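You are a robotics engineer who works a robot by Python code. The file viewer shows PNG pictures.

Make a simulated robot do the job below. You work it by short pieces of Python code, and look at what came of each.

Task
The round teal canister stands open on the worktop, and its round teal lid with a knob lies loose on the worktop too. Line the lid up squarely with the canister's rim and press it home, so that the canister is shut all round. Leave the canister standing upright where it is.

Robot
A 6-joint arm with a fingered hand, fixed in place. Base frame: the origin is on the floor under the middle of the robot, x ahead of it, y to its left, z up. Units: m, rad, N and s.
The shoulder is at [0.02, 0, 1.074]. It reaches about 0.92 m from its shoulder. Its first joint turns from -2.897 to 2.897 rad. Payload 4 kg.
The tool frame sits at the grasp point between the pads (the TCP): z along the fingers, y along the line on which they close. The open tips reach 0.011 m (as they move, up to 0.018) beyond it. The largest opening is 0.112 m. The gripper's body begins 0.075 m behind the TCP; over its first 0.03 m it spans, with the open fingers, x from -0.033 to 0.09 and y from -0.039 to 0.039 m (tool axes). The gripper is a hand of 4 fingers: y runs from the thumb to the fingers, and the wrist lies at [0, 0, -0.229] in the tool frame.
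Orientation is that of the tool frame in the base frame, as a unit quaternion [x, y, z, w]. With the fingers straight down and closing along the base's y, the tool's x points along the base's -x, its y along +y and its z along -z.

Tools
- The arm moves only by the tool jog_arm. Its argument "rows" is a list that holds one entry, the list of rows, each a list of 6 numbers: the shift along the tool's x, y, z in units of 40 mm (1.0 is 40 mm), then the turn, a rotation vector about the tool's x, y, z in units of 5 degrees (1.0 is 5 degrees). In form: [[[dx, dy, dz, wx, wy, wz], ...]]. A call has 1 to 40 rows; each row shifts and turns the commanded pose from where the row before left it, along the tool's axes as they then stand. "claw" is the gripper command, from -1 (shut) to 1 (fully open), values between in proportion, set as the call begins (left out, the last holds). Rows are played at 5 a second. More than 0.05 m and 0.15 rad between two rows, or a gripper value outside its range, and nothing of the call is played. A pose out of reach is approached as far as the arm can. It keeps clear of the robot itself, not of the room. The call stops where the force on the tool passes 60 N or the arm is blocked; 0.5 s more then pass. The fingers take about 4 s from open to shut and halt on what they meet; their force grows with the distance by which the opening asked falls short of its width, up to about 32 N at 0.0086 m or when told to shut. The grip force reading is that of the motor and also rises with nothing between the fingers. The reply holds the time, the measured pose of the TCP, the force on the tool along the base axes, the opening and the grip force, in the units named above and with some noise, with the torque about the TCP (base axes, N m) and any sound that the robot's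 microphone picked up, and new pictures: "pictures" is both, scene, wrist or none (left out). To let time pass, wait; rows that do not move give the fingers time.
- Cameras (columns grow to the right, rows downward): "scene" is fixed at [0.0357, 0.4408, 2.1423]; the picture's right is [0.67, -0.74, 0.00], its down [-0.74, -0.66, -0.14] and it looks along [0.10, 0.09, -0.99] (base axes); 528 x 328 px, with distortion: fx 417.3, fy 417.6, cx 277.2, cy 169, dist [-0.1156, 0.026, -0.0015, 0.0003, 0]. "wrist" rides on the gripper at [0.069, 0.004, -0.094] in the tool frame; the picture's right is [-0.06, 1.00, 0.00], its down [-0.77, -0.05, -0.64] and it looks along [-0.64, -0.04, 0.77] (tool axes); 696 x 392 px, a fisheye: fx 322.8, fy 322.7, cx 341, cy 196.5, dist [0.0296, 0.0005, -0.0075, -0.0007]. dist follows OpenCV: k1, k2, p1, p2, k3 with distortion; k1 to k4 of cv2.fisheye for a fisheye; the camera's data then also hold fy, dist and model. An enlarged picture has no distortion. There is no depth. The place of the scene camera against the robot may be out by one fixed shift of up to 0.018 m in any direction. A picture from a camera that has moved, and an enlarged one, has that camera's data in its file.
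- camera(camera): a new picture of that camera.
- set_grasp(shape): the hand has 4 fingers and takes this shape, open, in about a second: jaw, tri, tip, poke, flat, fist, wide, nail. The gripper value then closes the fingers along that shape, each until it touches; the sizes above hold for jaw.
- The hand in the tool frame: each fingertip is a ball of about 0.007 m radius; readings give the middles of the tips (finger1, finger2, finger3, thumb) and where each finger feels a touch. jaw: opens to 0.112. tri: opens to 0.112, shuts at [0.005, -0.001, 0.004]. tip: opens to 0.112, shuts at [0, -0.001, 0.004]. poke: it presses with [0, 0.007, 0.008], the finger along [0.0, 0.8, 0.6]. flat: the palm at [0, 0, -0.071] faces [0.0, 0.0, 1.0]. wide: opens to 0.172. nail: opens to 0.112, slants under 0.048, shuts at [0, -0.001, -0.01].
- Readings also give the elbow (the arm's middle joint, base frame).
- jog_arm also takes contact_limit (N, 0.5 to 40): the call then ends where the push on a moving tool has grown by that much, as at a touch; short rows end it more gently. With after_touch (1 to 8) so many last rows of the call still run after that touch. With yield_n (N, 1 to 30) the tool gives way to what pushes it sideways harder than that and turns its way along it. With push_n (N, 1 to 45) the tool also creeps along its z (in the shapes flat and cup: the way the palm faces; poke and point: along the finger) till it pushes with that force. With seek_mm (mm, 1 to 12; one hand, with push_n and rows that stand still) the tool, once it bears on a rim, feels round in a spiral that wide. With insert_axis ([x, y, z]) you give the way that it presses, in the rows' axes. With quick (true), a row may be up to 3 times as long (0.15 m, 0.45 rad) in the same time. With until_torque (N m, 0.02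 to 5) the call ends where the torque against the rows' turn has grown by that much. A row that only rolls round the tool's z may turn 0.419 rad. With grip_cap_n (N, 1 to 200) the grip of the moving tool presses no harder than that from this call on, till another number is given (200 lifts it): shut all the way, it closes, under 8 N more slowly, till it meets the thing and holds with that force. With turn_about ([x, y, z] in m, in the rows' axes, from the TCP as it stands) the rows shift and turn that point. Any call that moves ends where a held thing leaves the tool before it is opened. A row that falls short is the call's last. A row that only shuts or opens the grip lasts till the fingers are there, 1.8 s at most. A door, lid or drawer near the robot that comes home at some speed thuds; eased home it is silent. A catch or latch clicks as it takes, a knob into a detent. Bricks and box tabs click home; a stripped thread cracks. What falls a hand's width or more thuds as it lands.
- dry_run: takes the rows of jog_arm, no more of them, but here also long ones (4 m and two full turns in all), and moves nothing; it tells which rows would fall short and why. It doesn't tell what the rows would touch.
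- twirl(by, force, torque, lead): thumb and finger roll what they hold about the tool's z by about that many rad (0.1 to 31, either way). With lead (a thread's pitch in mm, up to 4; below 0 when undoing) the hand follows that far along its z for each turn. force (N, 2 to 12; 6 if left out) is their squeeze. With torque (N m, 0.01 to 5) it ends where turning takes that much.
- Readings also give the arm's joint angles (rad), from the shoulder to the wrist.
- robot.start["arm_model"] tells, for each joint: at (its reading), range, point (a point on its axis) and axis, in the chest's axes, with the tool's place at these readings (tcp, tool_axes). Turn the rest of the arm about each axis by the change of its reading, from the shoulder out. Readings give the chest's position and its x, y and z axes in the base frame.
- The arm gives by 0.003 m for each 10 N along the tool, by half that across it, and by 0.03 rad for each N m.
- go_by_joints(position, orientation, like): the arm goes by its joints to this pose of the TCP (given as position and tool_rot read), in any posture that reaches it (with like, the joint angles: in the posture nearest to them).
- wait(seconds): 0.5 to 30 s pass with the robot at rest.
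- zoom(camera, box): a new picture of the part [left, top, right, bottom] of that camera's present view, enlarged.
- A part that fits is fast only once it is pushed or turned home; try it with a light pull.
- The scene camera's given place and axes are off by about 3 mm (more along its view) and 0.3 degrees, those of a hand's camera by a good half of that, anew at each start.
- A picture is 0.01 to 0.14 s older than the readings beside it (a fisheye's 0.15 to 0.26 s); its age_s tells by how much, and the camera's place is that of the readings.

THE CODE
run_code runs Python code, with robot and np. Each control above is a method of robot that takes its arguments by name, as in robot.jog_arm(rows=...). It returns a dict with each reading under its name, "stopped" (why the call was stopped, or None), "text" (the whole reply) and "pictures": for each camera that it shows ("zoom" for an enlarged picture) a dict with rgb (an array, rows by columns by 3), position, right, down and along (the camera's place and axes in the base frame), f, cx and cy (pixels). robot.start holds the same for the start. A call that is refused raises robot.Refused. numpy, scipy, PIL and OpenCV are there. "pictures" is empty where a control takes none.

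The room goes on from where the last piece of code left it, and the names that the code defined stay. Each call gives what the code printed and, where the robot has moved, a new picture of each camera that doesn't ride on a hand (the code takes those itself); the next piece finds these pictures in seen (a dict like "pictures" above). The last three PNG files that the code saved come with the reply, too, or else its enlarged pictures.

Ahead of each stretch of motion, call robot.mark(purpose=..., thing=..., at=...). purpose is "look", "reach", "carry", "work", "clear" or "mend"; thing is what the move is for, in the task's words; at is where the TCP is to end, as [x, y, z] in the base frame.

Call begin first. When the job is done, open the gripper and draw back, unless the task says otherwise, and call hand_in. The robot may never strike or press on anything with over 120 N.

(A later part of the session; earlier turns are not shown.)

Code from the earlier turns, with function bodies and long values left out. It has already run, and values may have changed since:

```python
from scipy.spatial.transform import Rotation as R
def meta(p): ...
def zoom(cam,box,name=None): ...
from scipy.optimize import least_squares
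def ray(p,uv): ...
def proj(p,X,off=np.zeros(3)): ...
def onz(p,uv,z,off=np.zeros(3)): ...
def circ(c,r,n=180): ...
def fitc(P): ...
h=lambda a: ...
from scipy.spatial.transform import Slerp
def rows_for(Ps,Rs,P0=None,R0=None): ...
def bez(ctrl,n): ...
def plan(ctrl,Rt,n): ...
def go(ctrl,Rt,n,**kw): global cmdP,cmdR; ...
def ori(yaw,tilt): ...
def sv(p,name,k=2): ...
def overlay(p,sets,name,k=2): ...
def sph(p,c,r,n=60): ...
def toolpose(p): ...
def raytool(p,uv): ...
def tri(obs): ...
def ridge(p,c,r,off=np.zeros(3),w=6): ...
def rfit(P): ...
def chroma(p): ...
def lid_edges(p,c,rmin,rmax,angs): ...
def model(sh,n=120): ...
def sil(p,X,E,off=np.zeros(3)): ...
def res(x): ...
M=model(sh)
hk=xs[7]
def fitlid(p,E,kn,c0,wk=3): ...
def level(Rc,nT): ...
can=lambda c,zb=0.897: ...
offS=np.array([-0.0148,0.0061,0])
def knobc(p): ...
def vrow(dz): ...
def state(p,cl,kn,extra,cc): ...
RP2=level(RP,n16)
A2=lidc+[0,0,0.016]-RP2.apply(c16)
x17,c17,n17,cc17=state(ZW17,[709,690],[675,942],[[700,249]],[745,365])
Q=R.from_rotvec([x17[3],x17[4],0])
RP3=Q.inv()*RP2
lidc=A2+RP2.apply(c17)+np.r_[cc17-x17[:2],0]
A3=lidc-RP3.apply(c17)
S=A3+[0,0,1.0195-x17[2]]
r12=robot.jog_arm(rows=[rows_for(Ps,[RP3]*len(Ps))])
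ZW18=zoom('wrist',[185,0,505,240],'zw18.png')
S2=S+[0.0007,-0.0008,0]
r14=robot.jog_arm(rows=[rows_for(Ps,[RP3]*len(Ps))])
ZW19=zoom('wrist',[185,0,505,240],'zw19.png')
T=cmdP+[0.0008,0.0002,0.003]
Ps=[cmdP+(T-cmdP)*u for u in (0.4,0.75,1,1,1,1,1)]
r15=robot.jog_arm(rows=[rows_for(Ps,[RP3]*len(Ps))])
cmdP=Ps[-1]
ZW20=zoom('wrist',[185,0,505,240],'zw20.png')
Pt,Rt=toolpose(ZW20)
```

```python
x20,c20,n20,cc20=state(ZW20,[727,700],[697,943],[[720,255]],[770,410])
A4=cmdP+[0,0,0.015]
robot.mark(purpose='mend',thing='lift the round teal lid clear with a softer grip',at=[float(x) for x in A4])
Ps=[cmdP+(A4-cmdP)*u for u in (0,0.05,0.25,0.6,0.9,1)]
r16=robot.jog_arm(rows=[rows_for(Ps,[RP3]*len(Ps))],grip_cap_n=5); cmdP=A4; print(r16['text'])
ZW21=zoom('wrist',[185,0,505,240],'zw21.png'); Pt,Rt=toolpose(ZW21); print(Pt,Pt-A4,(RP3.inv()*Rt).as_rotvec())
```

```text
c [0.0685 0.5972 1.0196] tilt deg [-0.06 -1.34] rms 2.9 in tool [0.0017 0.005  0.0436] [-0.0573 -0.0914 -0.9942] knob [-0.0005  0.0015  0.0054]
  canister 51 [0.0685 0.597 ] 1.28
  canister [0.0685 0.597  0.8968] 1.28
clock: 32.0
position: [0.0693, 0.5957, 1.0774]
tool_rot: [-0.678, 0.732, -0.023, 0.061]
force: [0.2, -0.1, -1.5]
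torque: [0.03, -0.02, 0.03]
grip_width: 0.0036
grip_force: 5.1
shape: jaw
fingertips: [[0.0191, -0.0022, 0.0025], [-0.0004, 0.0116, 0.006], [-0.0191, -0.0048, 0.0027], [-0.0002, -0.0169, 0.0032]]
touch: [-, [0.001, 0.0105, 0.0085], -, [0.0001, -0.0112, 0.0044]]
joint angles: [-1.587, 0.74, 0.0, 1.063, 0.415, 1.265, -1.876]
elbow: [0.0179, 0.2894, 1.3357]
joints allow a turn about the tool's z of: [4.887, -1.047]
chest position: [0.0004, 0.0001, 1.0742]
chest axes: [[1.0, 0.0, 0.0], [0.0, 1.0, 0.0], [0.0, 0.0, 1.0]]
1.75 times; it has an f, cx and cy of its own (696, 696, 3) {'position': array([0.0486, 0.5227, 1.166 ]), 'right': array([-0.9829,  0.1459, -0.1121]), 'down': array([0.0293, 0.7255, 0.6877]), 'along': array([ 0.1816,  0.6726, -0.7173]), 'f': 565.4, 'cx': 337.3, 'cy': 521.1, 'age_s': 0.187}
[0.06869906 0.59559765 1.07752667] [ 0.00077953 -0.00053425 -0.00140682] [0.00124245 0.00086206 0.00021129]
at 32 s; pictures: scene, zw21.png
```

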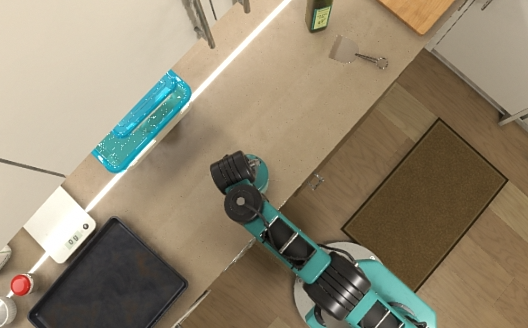

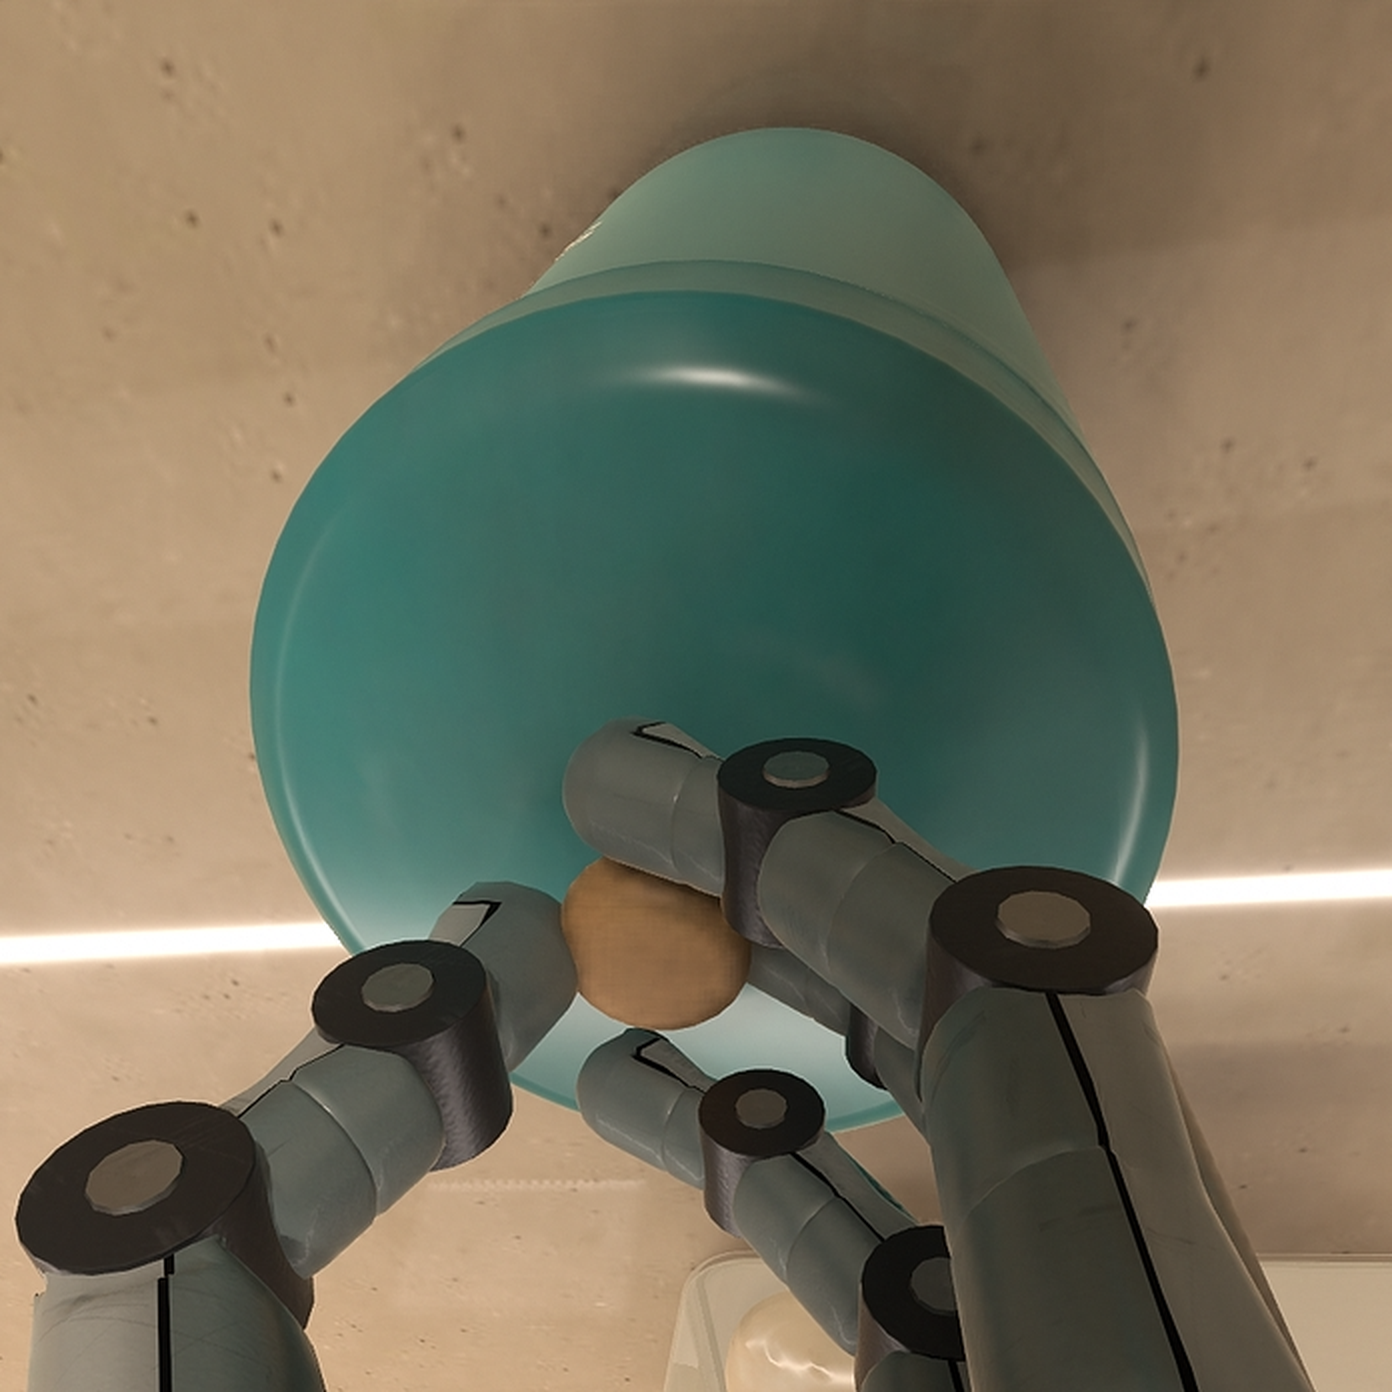

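```python
x21,c21,n21,cc21=state(ZW21,[714,700],[656,939],[[710,260],[900,297]],[780,400])
Q=R.from_rotvec([x21[3],x21[4],0])
overlay(ZW21,[(Q.apply(M)+x21[:3],'yellow'),(Q.apply(circ([0,0,hk],0.0105,40))+x21[:3],'blue'),(can(cc21),'red')],'o.png')
ZS7=zoom('scene',[208,151,292,204],'zs7.png')
print((Q.apply(M[:120])+x21[:3])[:,2].min())
```

```text
c [0.0705 0.597  1.033 ] tilt deg [1.63 2.84] rms 0.51 in tool [0.0011 0.0035 0.0444] [-0.0348 -0.1672 -0.9853] knob [-0.0002 -0.0029  0.0065]
  canister 42 [0.0687 0.596 ] 1.18
  canister [0.0685 0.5958 0.9001] 1.13
6.18 times; it has an f, cx and cy of its own (328, 528, 3) {'position': array([0.0357, 0.4408, 2.1423]), 'right': array([ 0.6699, -0.7425,  0.    ]), 'down': array([-0.7354, -0.6635, -0.1378]), 'along': array([ 0.1023,  0.0923, -0.9905]), 'f': 2578.9, 'cx': 432.8, 'cy': 111.1, 'age_s': 0.113}
1.029877014822627
at 32 s; pictures: o.png, zs7.png
```

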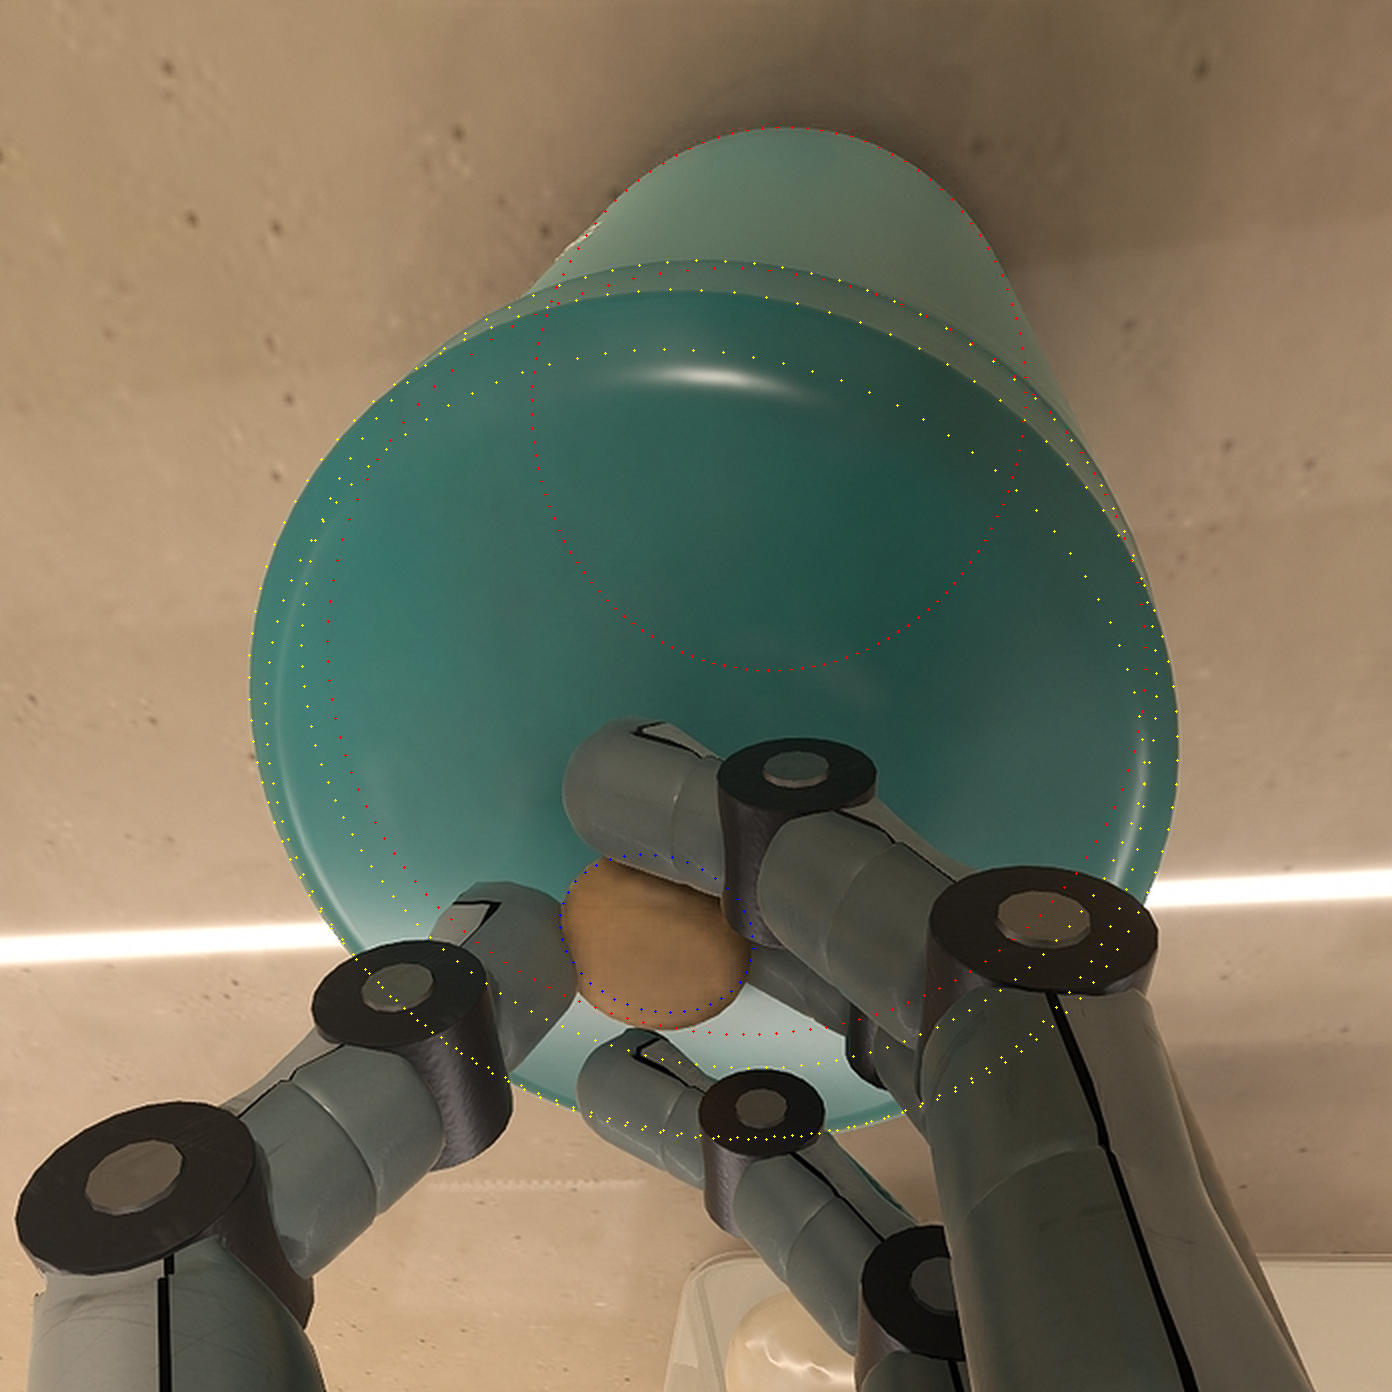

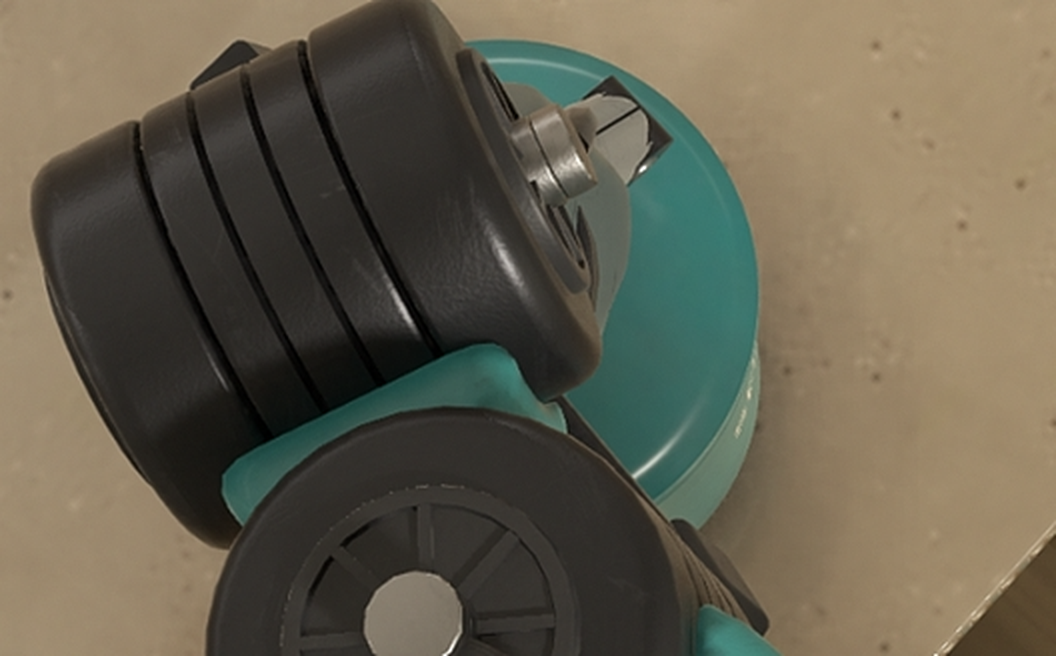

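```python
RP4=Q.inv()*RP3
lidc=A4+RP3.apply(c21)+np.array([0.0686-x21[0],0.5963-x21[1],0])
A5=lidc-RP4.apply(c21); S3=A5+[0,0,1.0192-x21[2]-0.0007]; print(A5,S3)
sl=Slerp([0,1],R.concatenate([RP3,RP4])); top=A5+[0,0,0.004]
Ps=[A4+(top-A4)*np.array([u,u,v]) for u,v in ((0.15,0.4),(0.5,0.85),(0.85,1),(1,0.9))]; Rs=[sl(u) for u in (0.15,0.5,0.85,1)]
Ps+=[A5+[0,0,d] for d in (0.002,0,-0.002,-0.0045,-0.0075,-0.0105,-0.013)]+[S3+[0,0,-0.001]]; Rs+=[RP4]*8
rows=rows_for(Ps,Rs); d=robot.dry_run(rows=[rows]); print(d['text'])
robot.mark(purpose='mend',thing='set the round teal lid level on the rim again',at=[float(x) for x in S3])
r17=robot.jog_arm(rows=[rows]); cmdP,cmdR=Ps[-1],RP4; print(r17['text'])
if r17['stopped'] is None and np.linalg.norm(r17['force'])<6:
    robot.mark(purpose='work',thing='press the round teal lid home',at=[float(x) for x in S3+[0,0,-0.002]])
    Ps=[S3+[0,0,-d] for d in (0.003,0.006,0.008,0.008,0.008,0.008)]
    r18=robot.jog_arm(rows=[rows_for(Ps,[RP4]*len(Ps))]); cmdP=Ps[-1]; print(r18['text'])
ZW22=zoom('wrist',[185,0,505,240],'zw22.png'); Pt,Rt=toolpose(ZW22); print(Pt,Pt-S3,(RP4.inv()*Rt).as_rotvec())
```

```text
[0.06386299 0.59668051 1.07881813] [0.06386299 0.59668051 1.06429049]
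every row is in reach
fingertips at the last pose, as now bent (base frame): [[0.067, 0.578, 1.059], [0.055, 0.598, 1.055], [0.072, 0.616, 1.061], [0.083, 0.596, 1.062]]
clock: 34.7
position: [0.065, 0.5959, 1.0635]
tool_rot: [-0.678, 0.731, -0.048, 0.068]
force: [0.5, 1.5, 2.4]
torque: [0.01, -0.01, 0.02]
grip_width: 0.0037
grip_force: 5.4
shape: jaw
fingertips: [[0.0191, -0.0022, 0.0025], [-0.0004, 0.0116, 0.006], [-0.0185, -0.0034, 0.0028], [-0.0002, -0.0169, 0.0032]]
touch: [-, [0.0025, 0.0099, 0.0083], -, [0.0004, -0.0114, 0.0053]]
joint angles: [-1.632, 0.785, 0.0, 1.03, 0.588, 1.265, -2.0]
elbow: [-0.0005, 0.2994, 1.3223]
joints allow a turn about the tool's z of: [5.061, -1.047]
chest position: [0.0004, 0.0001, 1.0742]
chest axes: [[1.0, 0.0, 0.0], [0.0, 1.0, 0.0], [0.0, 0.0, 1.0]]
clock: 36.0
position: [0.0651, 0.5963, 1.0619]
tool_rot: [-0.677, 0.731, -0.045, 0.069]
force: [-2.0, -0.3, 12.2]
mean force: [-1.99, -0.34, 12.69]
torque: [-0.05, 0.13, -0.04]
grip_width: 0.006
grip_force: 5.1
shape: jaw
fingertips: [[0.0191, -0.0022, 0.0025], [0.0004, 0.0122, 0.0047], [-0.0185, -0.0034, 0.0028], [-0.0002, -0.0169, 0.0032]]
touch: [-, [0.0026, 0.0104, 0.0095], -, [0.0004, -0.0129, 0.0045]]
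joint angles: [-1.625, 0.78, 0.0, 1.045, 0.55, 1.253, -1.967]
elbow: [0.0046, 0.2982, 1.3212]
joints allow a turn about the tool's z of: [4.887, -1.047]
chest position: [0.0003, -0.0001, 1.0742]
chest axes: [[1.0, 0.0, 0.0001], [0.0, 1.0, 0.0002], [-0.0001, -0.0002, 1.0]]
heard: snap
1.75 times; it has an f, cx and cy of its own (696, 696, 3) {'position': array([0.0389, 0.5248, 1.1495]), 'right': array([-0.9776,  0.1409, -0.1563]), 'down': array([-6.000e-04,  7.407e-01,  6.718e-01]), 'along': array([ 0.2105,  0.6569, -0.724 ]), 'f': 565.4, 'cx': 337.3, 'cy': 521.1, 'age_s': 0.189}
[0.06257268 0.59575203 1.06033171] [-0.00129031 -0.00092848 -0.00395878] [-0.00701281 -0.00486401 -0.00059107]
at 36 s; pictures: scene, zw22.png
```

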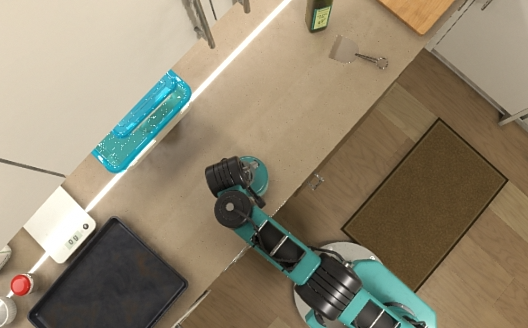

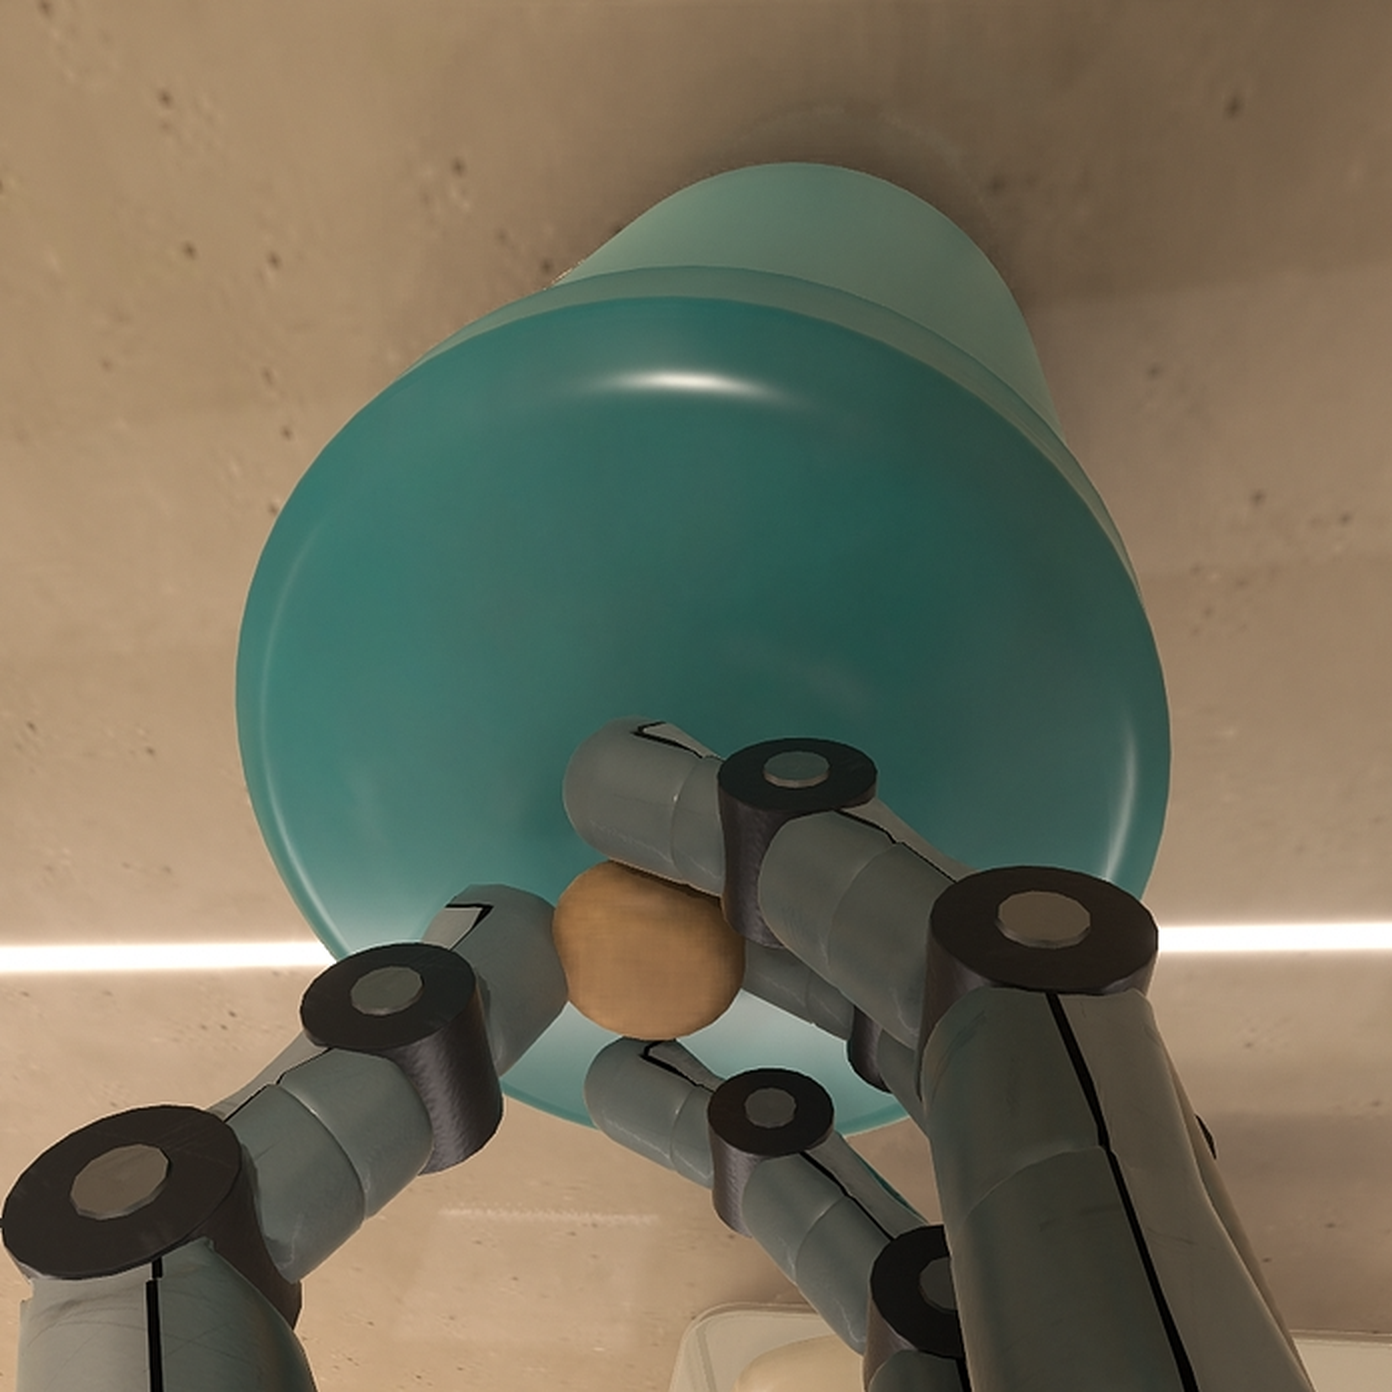

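```python
x22,c22,n22,cc22=state(ZW22,[703,710],[648,950],[[700,266],[900,305]],[795,435])
T=S3+[-0.0005,0,-0.0022]
robot.mark(purpose='clear',thing='let go of the round teal lid',at=[float(x) for x in T])
Ps=[cmdP+(T-cmdP)*u for u in (0.15,0.5,0.85,1,1,1)]
r19=robot.jog_arm(rows=[rows_for(Ps,[RP4]*len(Ps))],grip_cap_n=2); cmdP=Ps[-1]; print(r19['text'])
ZW23=zoom('wrist',[185,0,505,240],'zw23.png')
```

```text
c [0.0673 0.5963 1.0175] tilt deg [ 0.35 -0.25] rms 0.71 in tool [0.0008 0.0023 0.043 ] [-0.0339 -0.1553 -0.9873] knob [-0.0005 -0.0037  0.0051]
  canister 57 [0.0675 0.5963] 1.82
  canister [0.0673 0.5962 0.8989] 1.79
clock: 37.6
position: [0.066, 0.5954, 1.0628]
tool_rot: [-0.677, 0.731, -0.047, 0.069]
force: [-0.2, 0.4, 3.5]
mean force: [-0.15, 1.15, 3.04]
torque: [-0.05, 0.05, 0.04]
grip_width: 0.0049
grip_force: 2.0
shape: jaw
fingertips: [[0.0195, 0.0012, 0.0033], [0.0002, 0.0119, 0.0064], [-0.0189, -0.0027, 0.0042], [-0.0002, -0.0169, 0.0032]]
touch: [-, [0.0025, 0.0103, 0.0081], -, [0.0006, -0.0109, 0.0052]]
joint angles: [-1.628, 0.782, 0.0, 1.037, 0.574, 1.26, -1.99]
elbow: [0.0027, 0.2986, 1.3224]
joints allow a turn about the tool's z of: [4.887, -1.047]
chest position: [0.0004, 0.0001, 1.0742]
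chest axes: [[1.0, 0.0, 0.0], [0.0, 1.0, 0.0], [0.0, 0.0, 1.0]]
1.75 times; it has an f, cx and cy of its own (696, 696, 3) {'position': array([0.0397, 0.5258, 1.1515]), 'right': array([-0.9769,  0.1418, -0.1596]), 'down': array([-0.0013,  0.7435,  0.6687]), 'along': array([ 0.2134,  0.6535, -0.7262]), 'f': 565.4, 'cx': 337.3, 'cy': 521.1, 'age_s': 0.196}
at 38 s; pictures: scene, zw23.png
```

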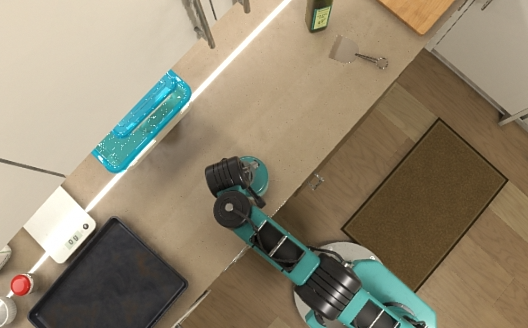

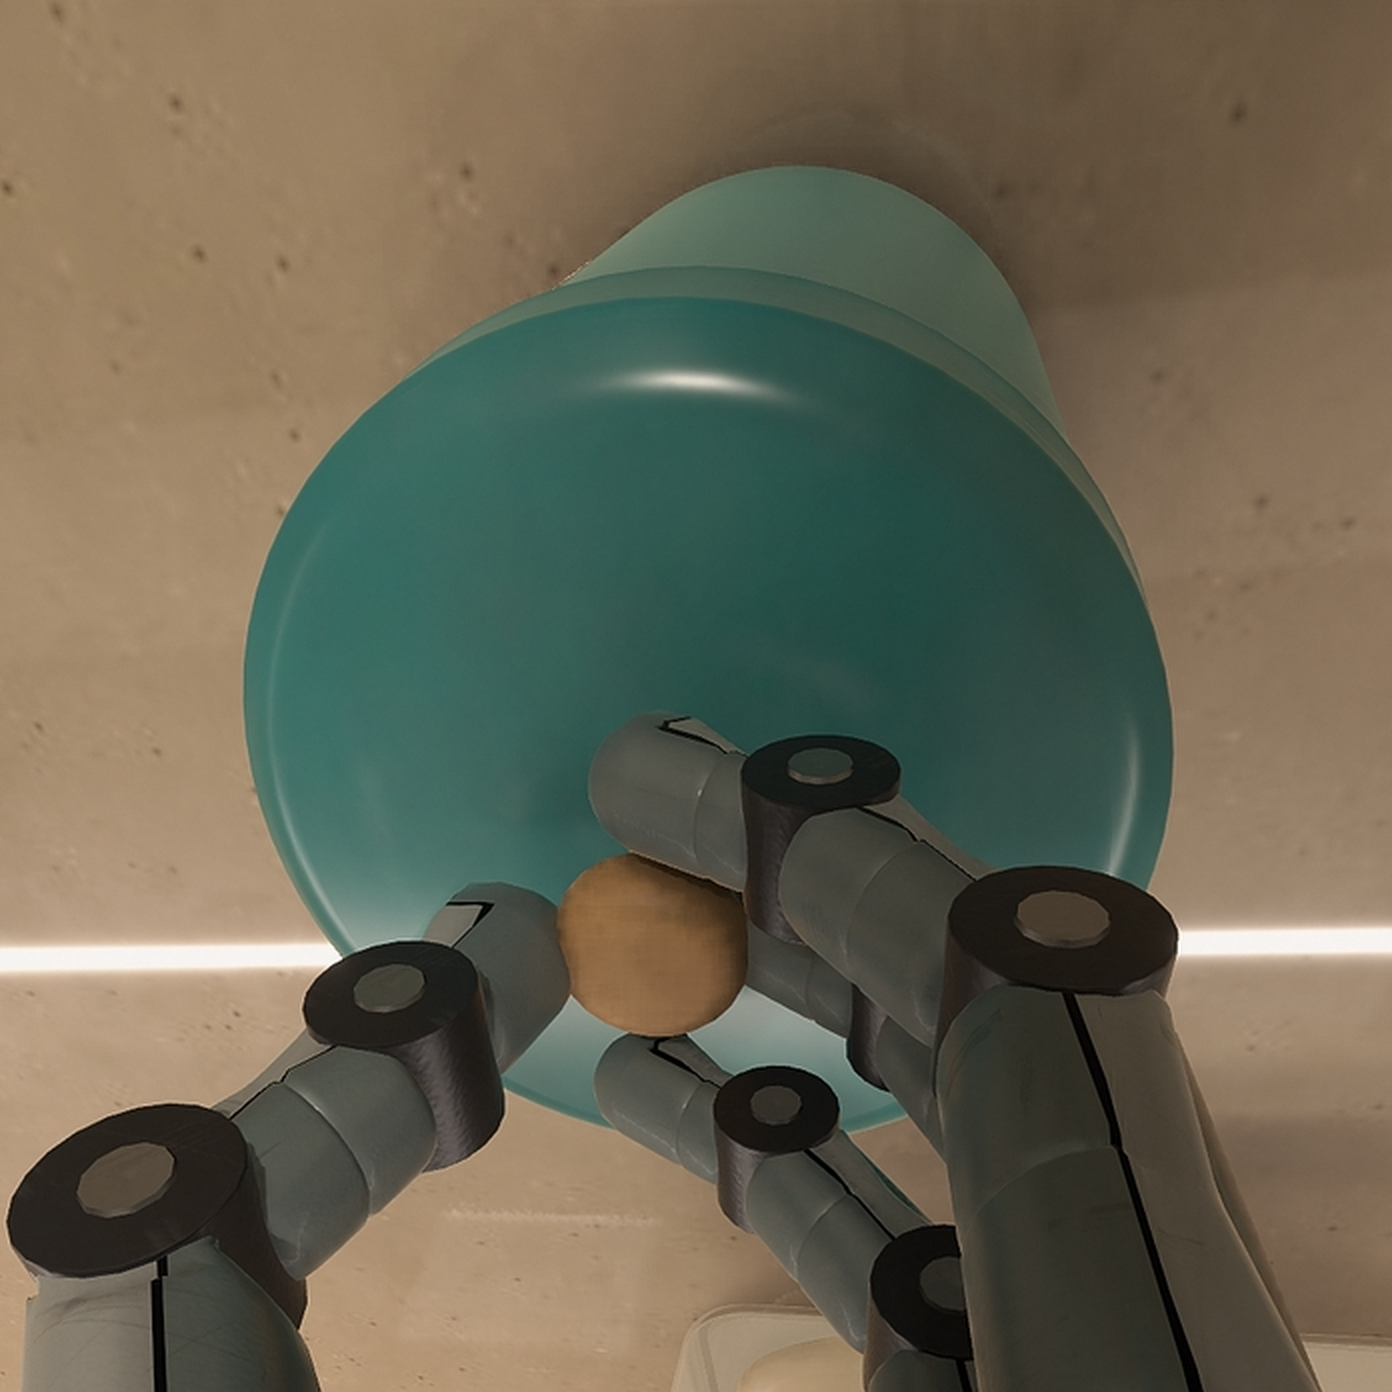

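```python
dz=np.cumsum([0.5,0.6,0.6,0.5,0.5,0.6,0.9,1.6,3,5,7,7])/1000
Ps=[cmdP+[0,0,d] for d in dz]
robot.mark(purpose='clear',thing='round teal lid',at=[float(x) for x in Ps[-1]])
r20=robot.jog_arm(rows=[rows_for(Ps,[RP4]*len(Ps))],claw=1); cmdP=Ps[-1]; print(r20['text'])
if 'pop' not in r20['text'] and r20['stopped'] is None:
    E=[0.10,0.45,1.17]
    robot.mark(purpose='clear',thing='round teal canister',at=E)
    r21=go([cmdP+[0,-0.01,0.07],E],ori(85,8),11)
WF=robot.camera(camera='wrist')['pictures']['wrist']; sv(WF,'wf.png')
ZSF=zoom('scene',[208,151,292,204],'zsf.png')
```

```text
clock: 42.5
position: [0.0653, 0.5983, 1.0825]
tool_rot: [-0.677, 0.731, -0.047, 0.069]
force: [0.2, 0.3, -0.2]
torque: [-0.01, 0.03, -0.03]
grip_width: 0.1107
grip_force: 0.0
shape: jaw
fingertips: [[0.0181, 0.0633, 0.0035], [0.0002, 0.0623, 0.0041], [-0.0196, 0.0631, 0.0053], [0.0003, -0.0642, 0.0034]]
joint angles: [-1.653, 0.82, 0.0, 0.897, 0.813, 1.342, -2.215]
elbow: [-0.0043, 0.3088, 1.3106]
out of reach, approached as far as the arm can: row 12 (row 12: the arm would meet the robot's body; short by 0.006 m and 0.0 rad)
joints allow a turn about the tool's z of: [0.175, -0.873]
chest position: [0.0004, 0.0001, 1.0742]
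chest axes: [[1.0, 0.0, 0.0], [0.0, 1.0, 0.0], [0.0, 0.0, 1.0]]
clock: 45.0
position: [0.102, 0.4496, 1.1629]
tool_rot: [-0.673, 0.736, 0.048, 0.052]
force: [0.3, 0.7, -0.7]
torque: [0.0, -0.03, 0.04]
grip_width: 0.1108
grip_force: 0.1
shape: jaw
fingertips: [[0.0181, 0.0633, 0.0035], [0.0002, 0.0623, 0.0041], [-0.0196, 0.0631, 0.0053], [0.0003, -0.0642, 0.0034]]
joint angles: [-1.374, 0.232, 0.0, 1.639, -0.037, 1.129, -1.646]
elbow: [0.0462, 0.1251, 1.4441]
joints allow a turn about the tool's z of: [4.538, -1.222]
chest position: [0.0004, 0.0001, 1.0742]
chest axes: [[1.0, 0.0, 0.0], [0.0, 1.0, 0.0], [0.0, 0.0, 1.0]]
6.18 times; it has an f, cx and cy of its own (328, 528, 3) {'position': array([0.0357, 0.4408, 2.1423]), 'right': array([ 0.6699, -0.7425,  0.    ]), 'down': array([-0.7354, -0.6635, -0.1378]), 'along': array([ 0.1023,  0.0923, -0.9905]), 'f': 2578.9, 'cx': 432.8, 'cy': 111.1, 'age_s': 0.104}
at 45 s; pictures: scene, wf.png, zsf.png
```

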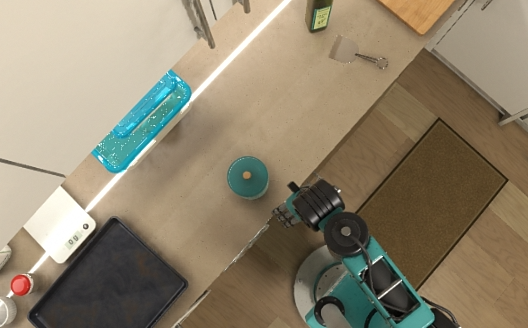

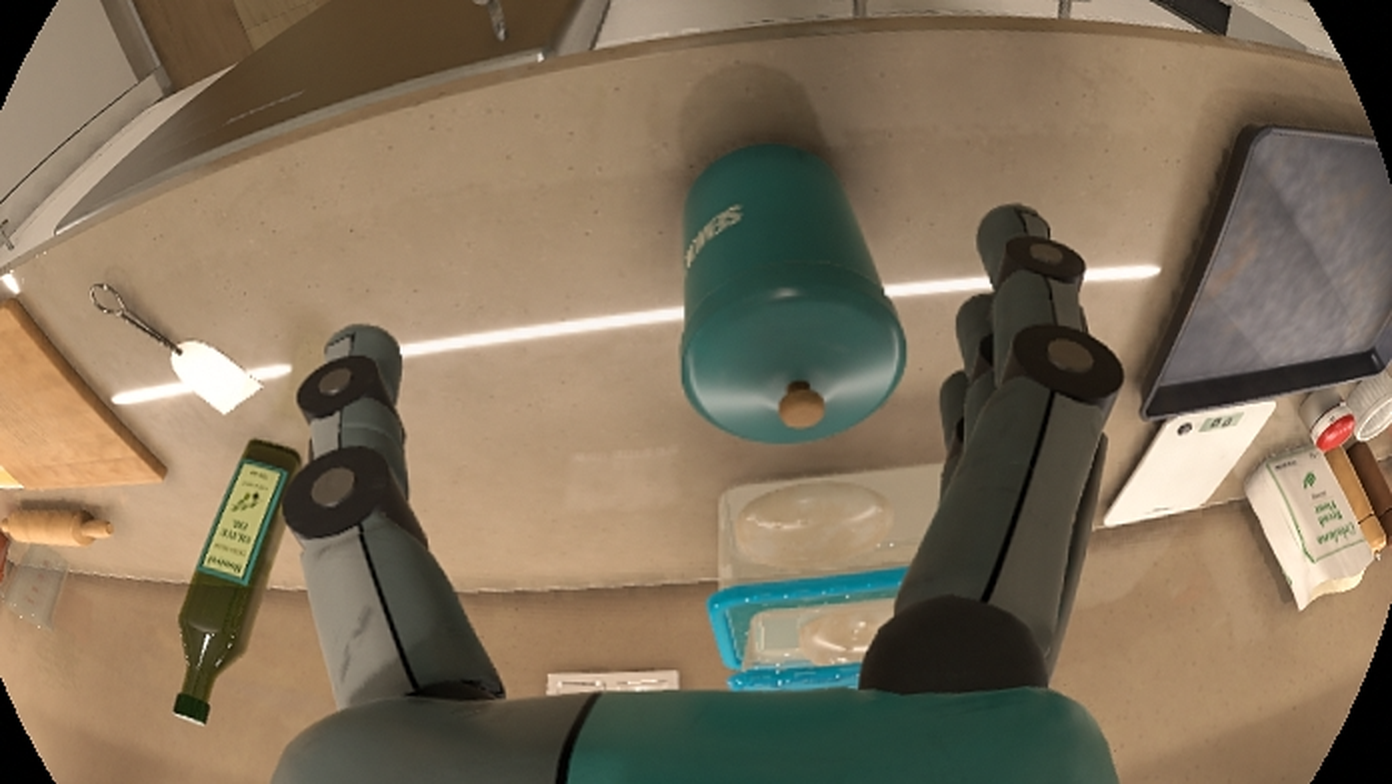

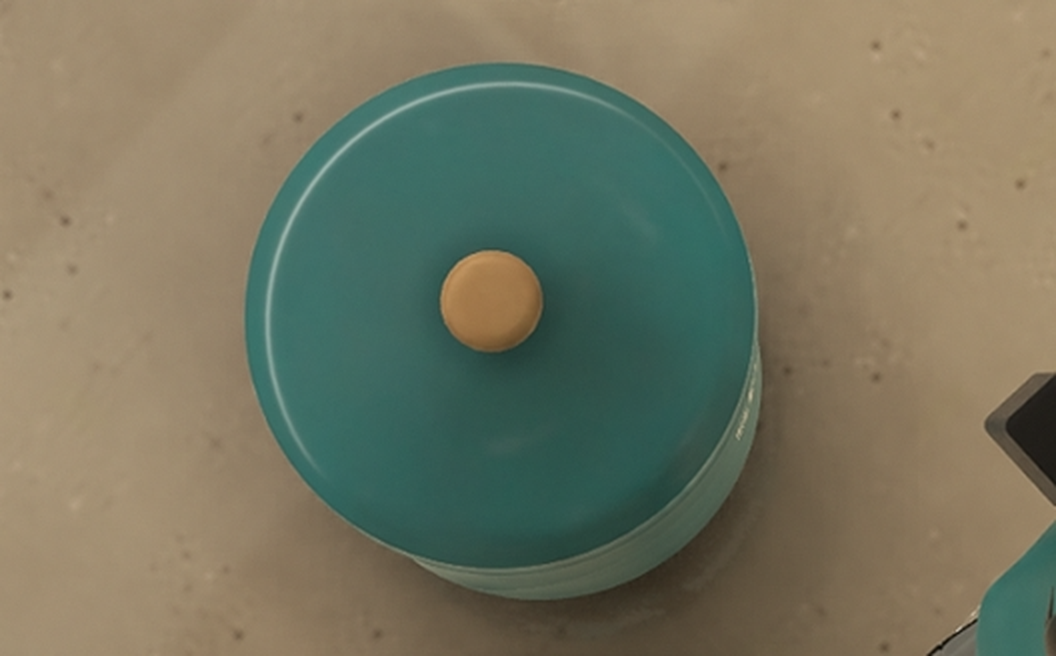

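```python
ZF=zoom('wrist',[315,65,480,230],'zf.png')
uv=proj(ZF,[0.067,0.596,1.034])[0]
LF=lid_edges(ZF,uv,130,260,range(-25,205,2))
a=ZF['rgb'].astype(float); k=proj(ZF,[0.067,0.596,1.0575])[0]
yy,xx=np.mgrid[:696,:696]; m=(a[...,0]>a[...,1]*1.1)&(np.hypot(xx-k[0],yy-k[1])<58)
kx=(xx[m].min()+xx[m].max())/2; print(k,kx,yy[m].max())
xF,_,_=fitlid(ZF,LF,np.array([kx,k[1]]),[0.067,0.596,1.019],0.01)
CE=lid_edges(ZF,proj(ZF,[0.067,0.596,0.93])[0],110,230,range(170,372,2))
s=least_squares(lambda c:sil(ZF,can(c),CE),[0.07,0.596],x_scale=.001,loss='soft_l1'); print('canister',len(CE),s.x.round(4))
LSF=lid_edges(ZSF,h([501,317]),115,140,range(115,355,2))
s3=least_squares(lambda c:sil(ZSF,M+[c[0],c[1],1.019],LSF,offS),[0.07,0.596],x_scale=.001,loss='soft_l1'); print('lid by scene',s3.x.round(4),'knob',onz(ZSF,h([492,301]),1.019+hk,offS).round(4))
overlay(ZF,[(M[:240]+[xF[0],xF[1],1.019],'yellow'),(can(s.x)[:120],'red')],'o.png')
```

```text
3.80 times; it has an f, cx and cy of its own (696, 696, 3) {'position': array([0.091 , 0.3687, 1.2463]), 'right': array([-0.9883,  0.152 ,  0.0104]), 'down': array([0.1093, 0.6589, 0.7442]), 'along': array([ 0.1063,  0.7366, -0.6679]), 'f': 1225.7, 'cx': 103.9, 'cy': 560.4, 'age_s': 0.178}
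[341.07772576 588.36922483] 333.5 627
c [0.0686 0.5971 1.0183] tilt deg [0.23 0.32] rms 0.45 in tool [-0.122   0.0458  0.1641] [-0.139  -0.0047 -0.9903] knob [-0.1273  0.0457  0.126 ]
canister 80 [0.0682 0.5978]
lid by scene [0.0674 0.5961] knob [[0.0674 0.5956 1.0574]]
at 45 s; pictures: zf.png, o.png
```

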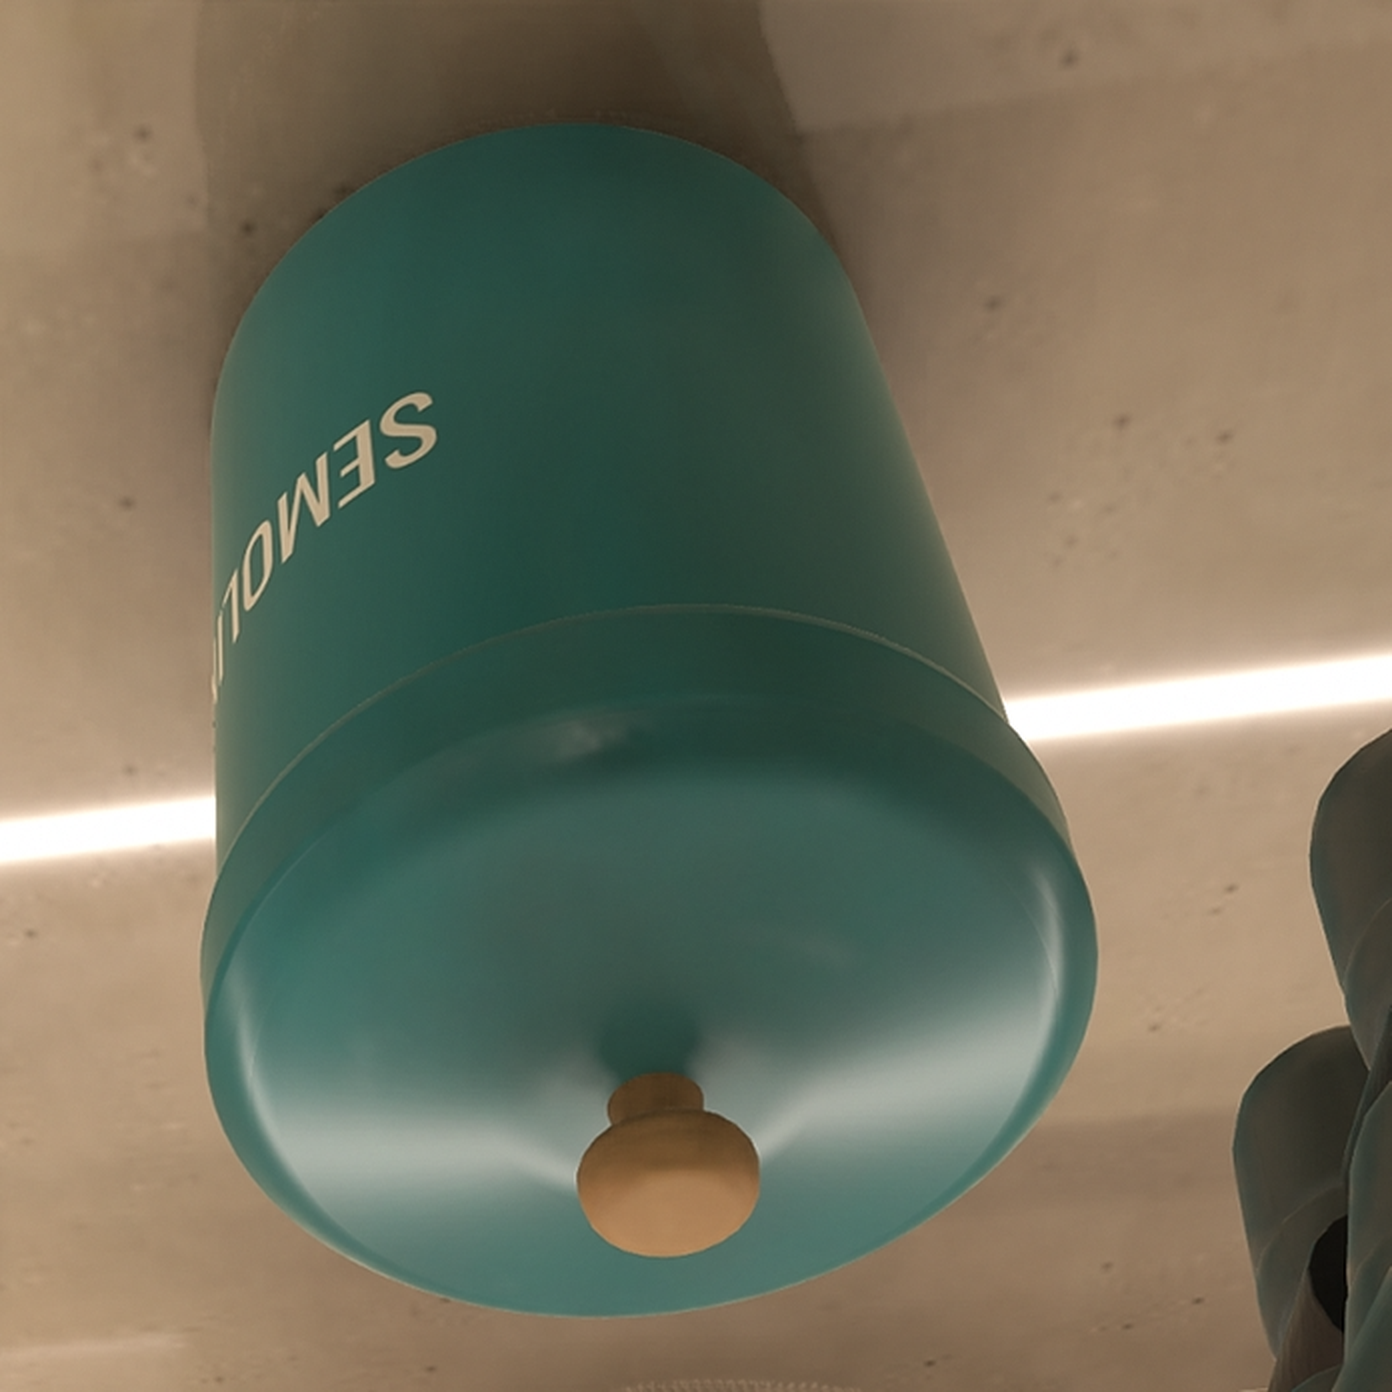

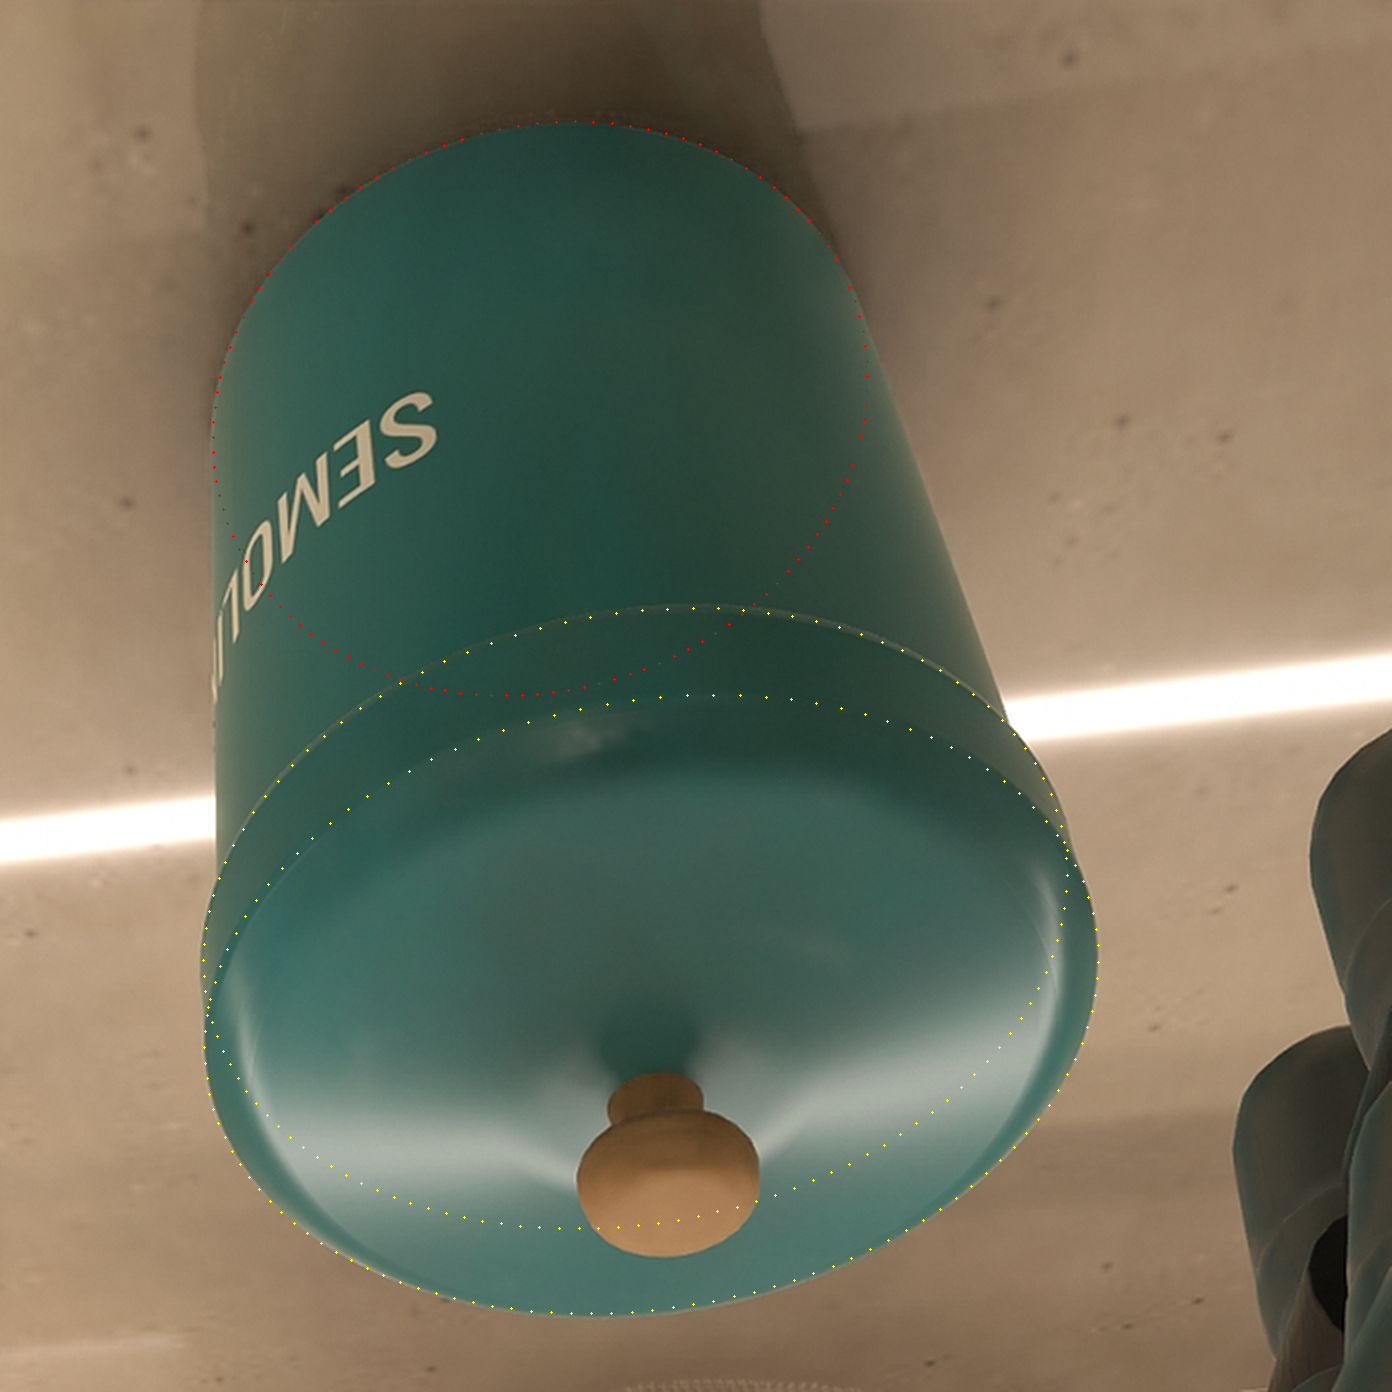

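Request:
hand_in()

```text
Handed in.
```

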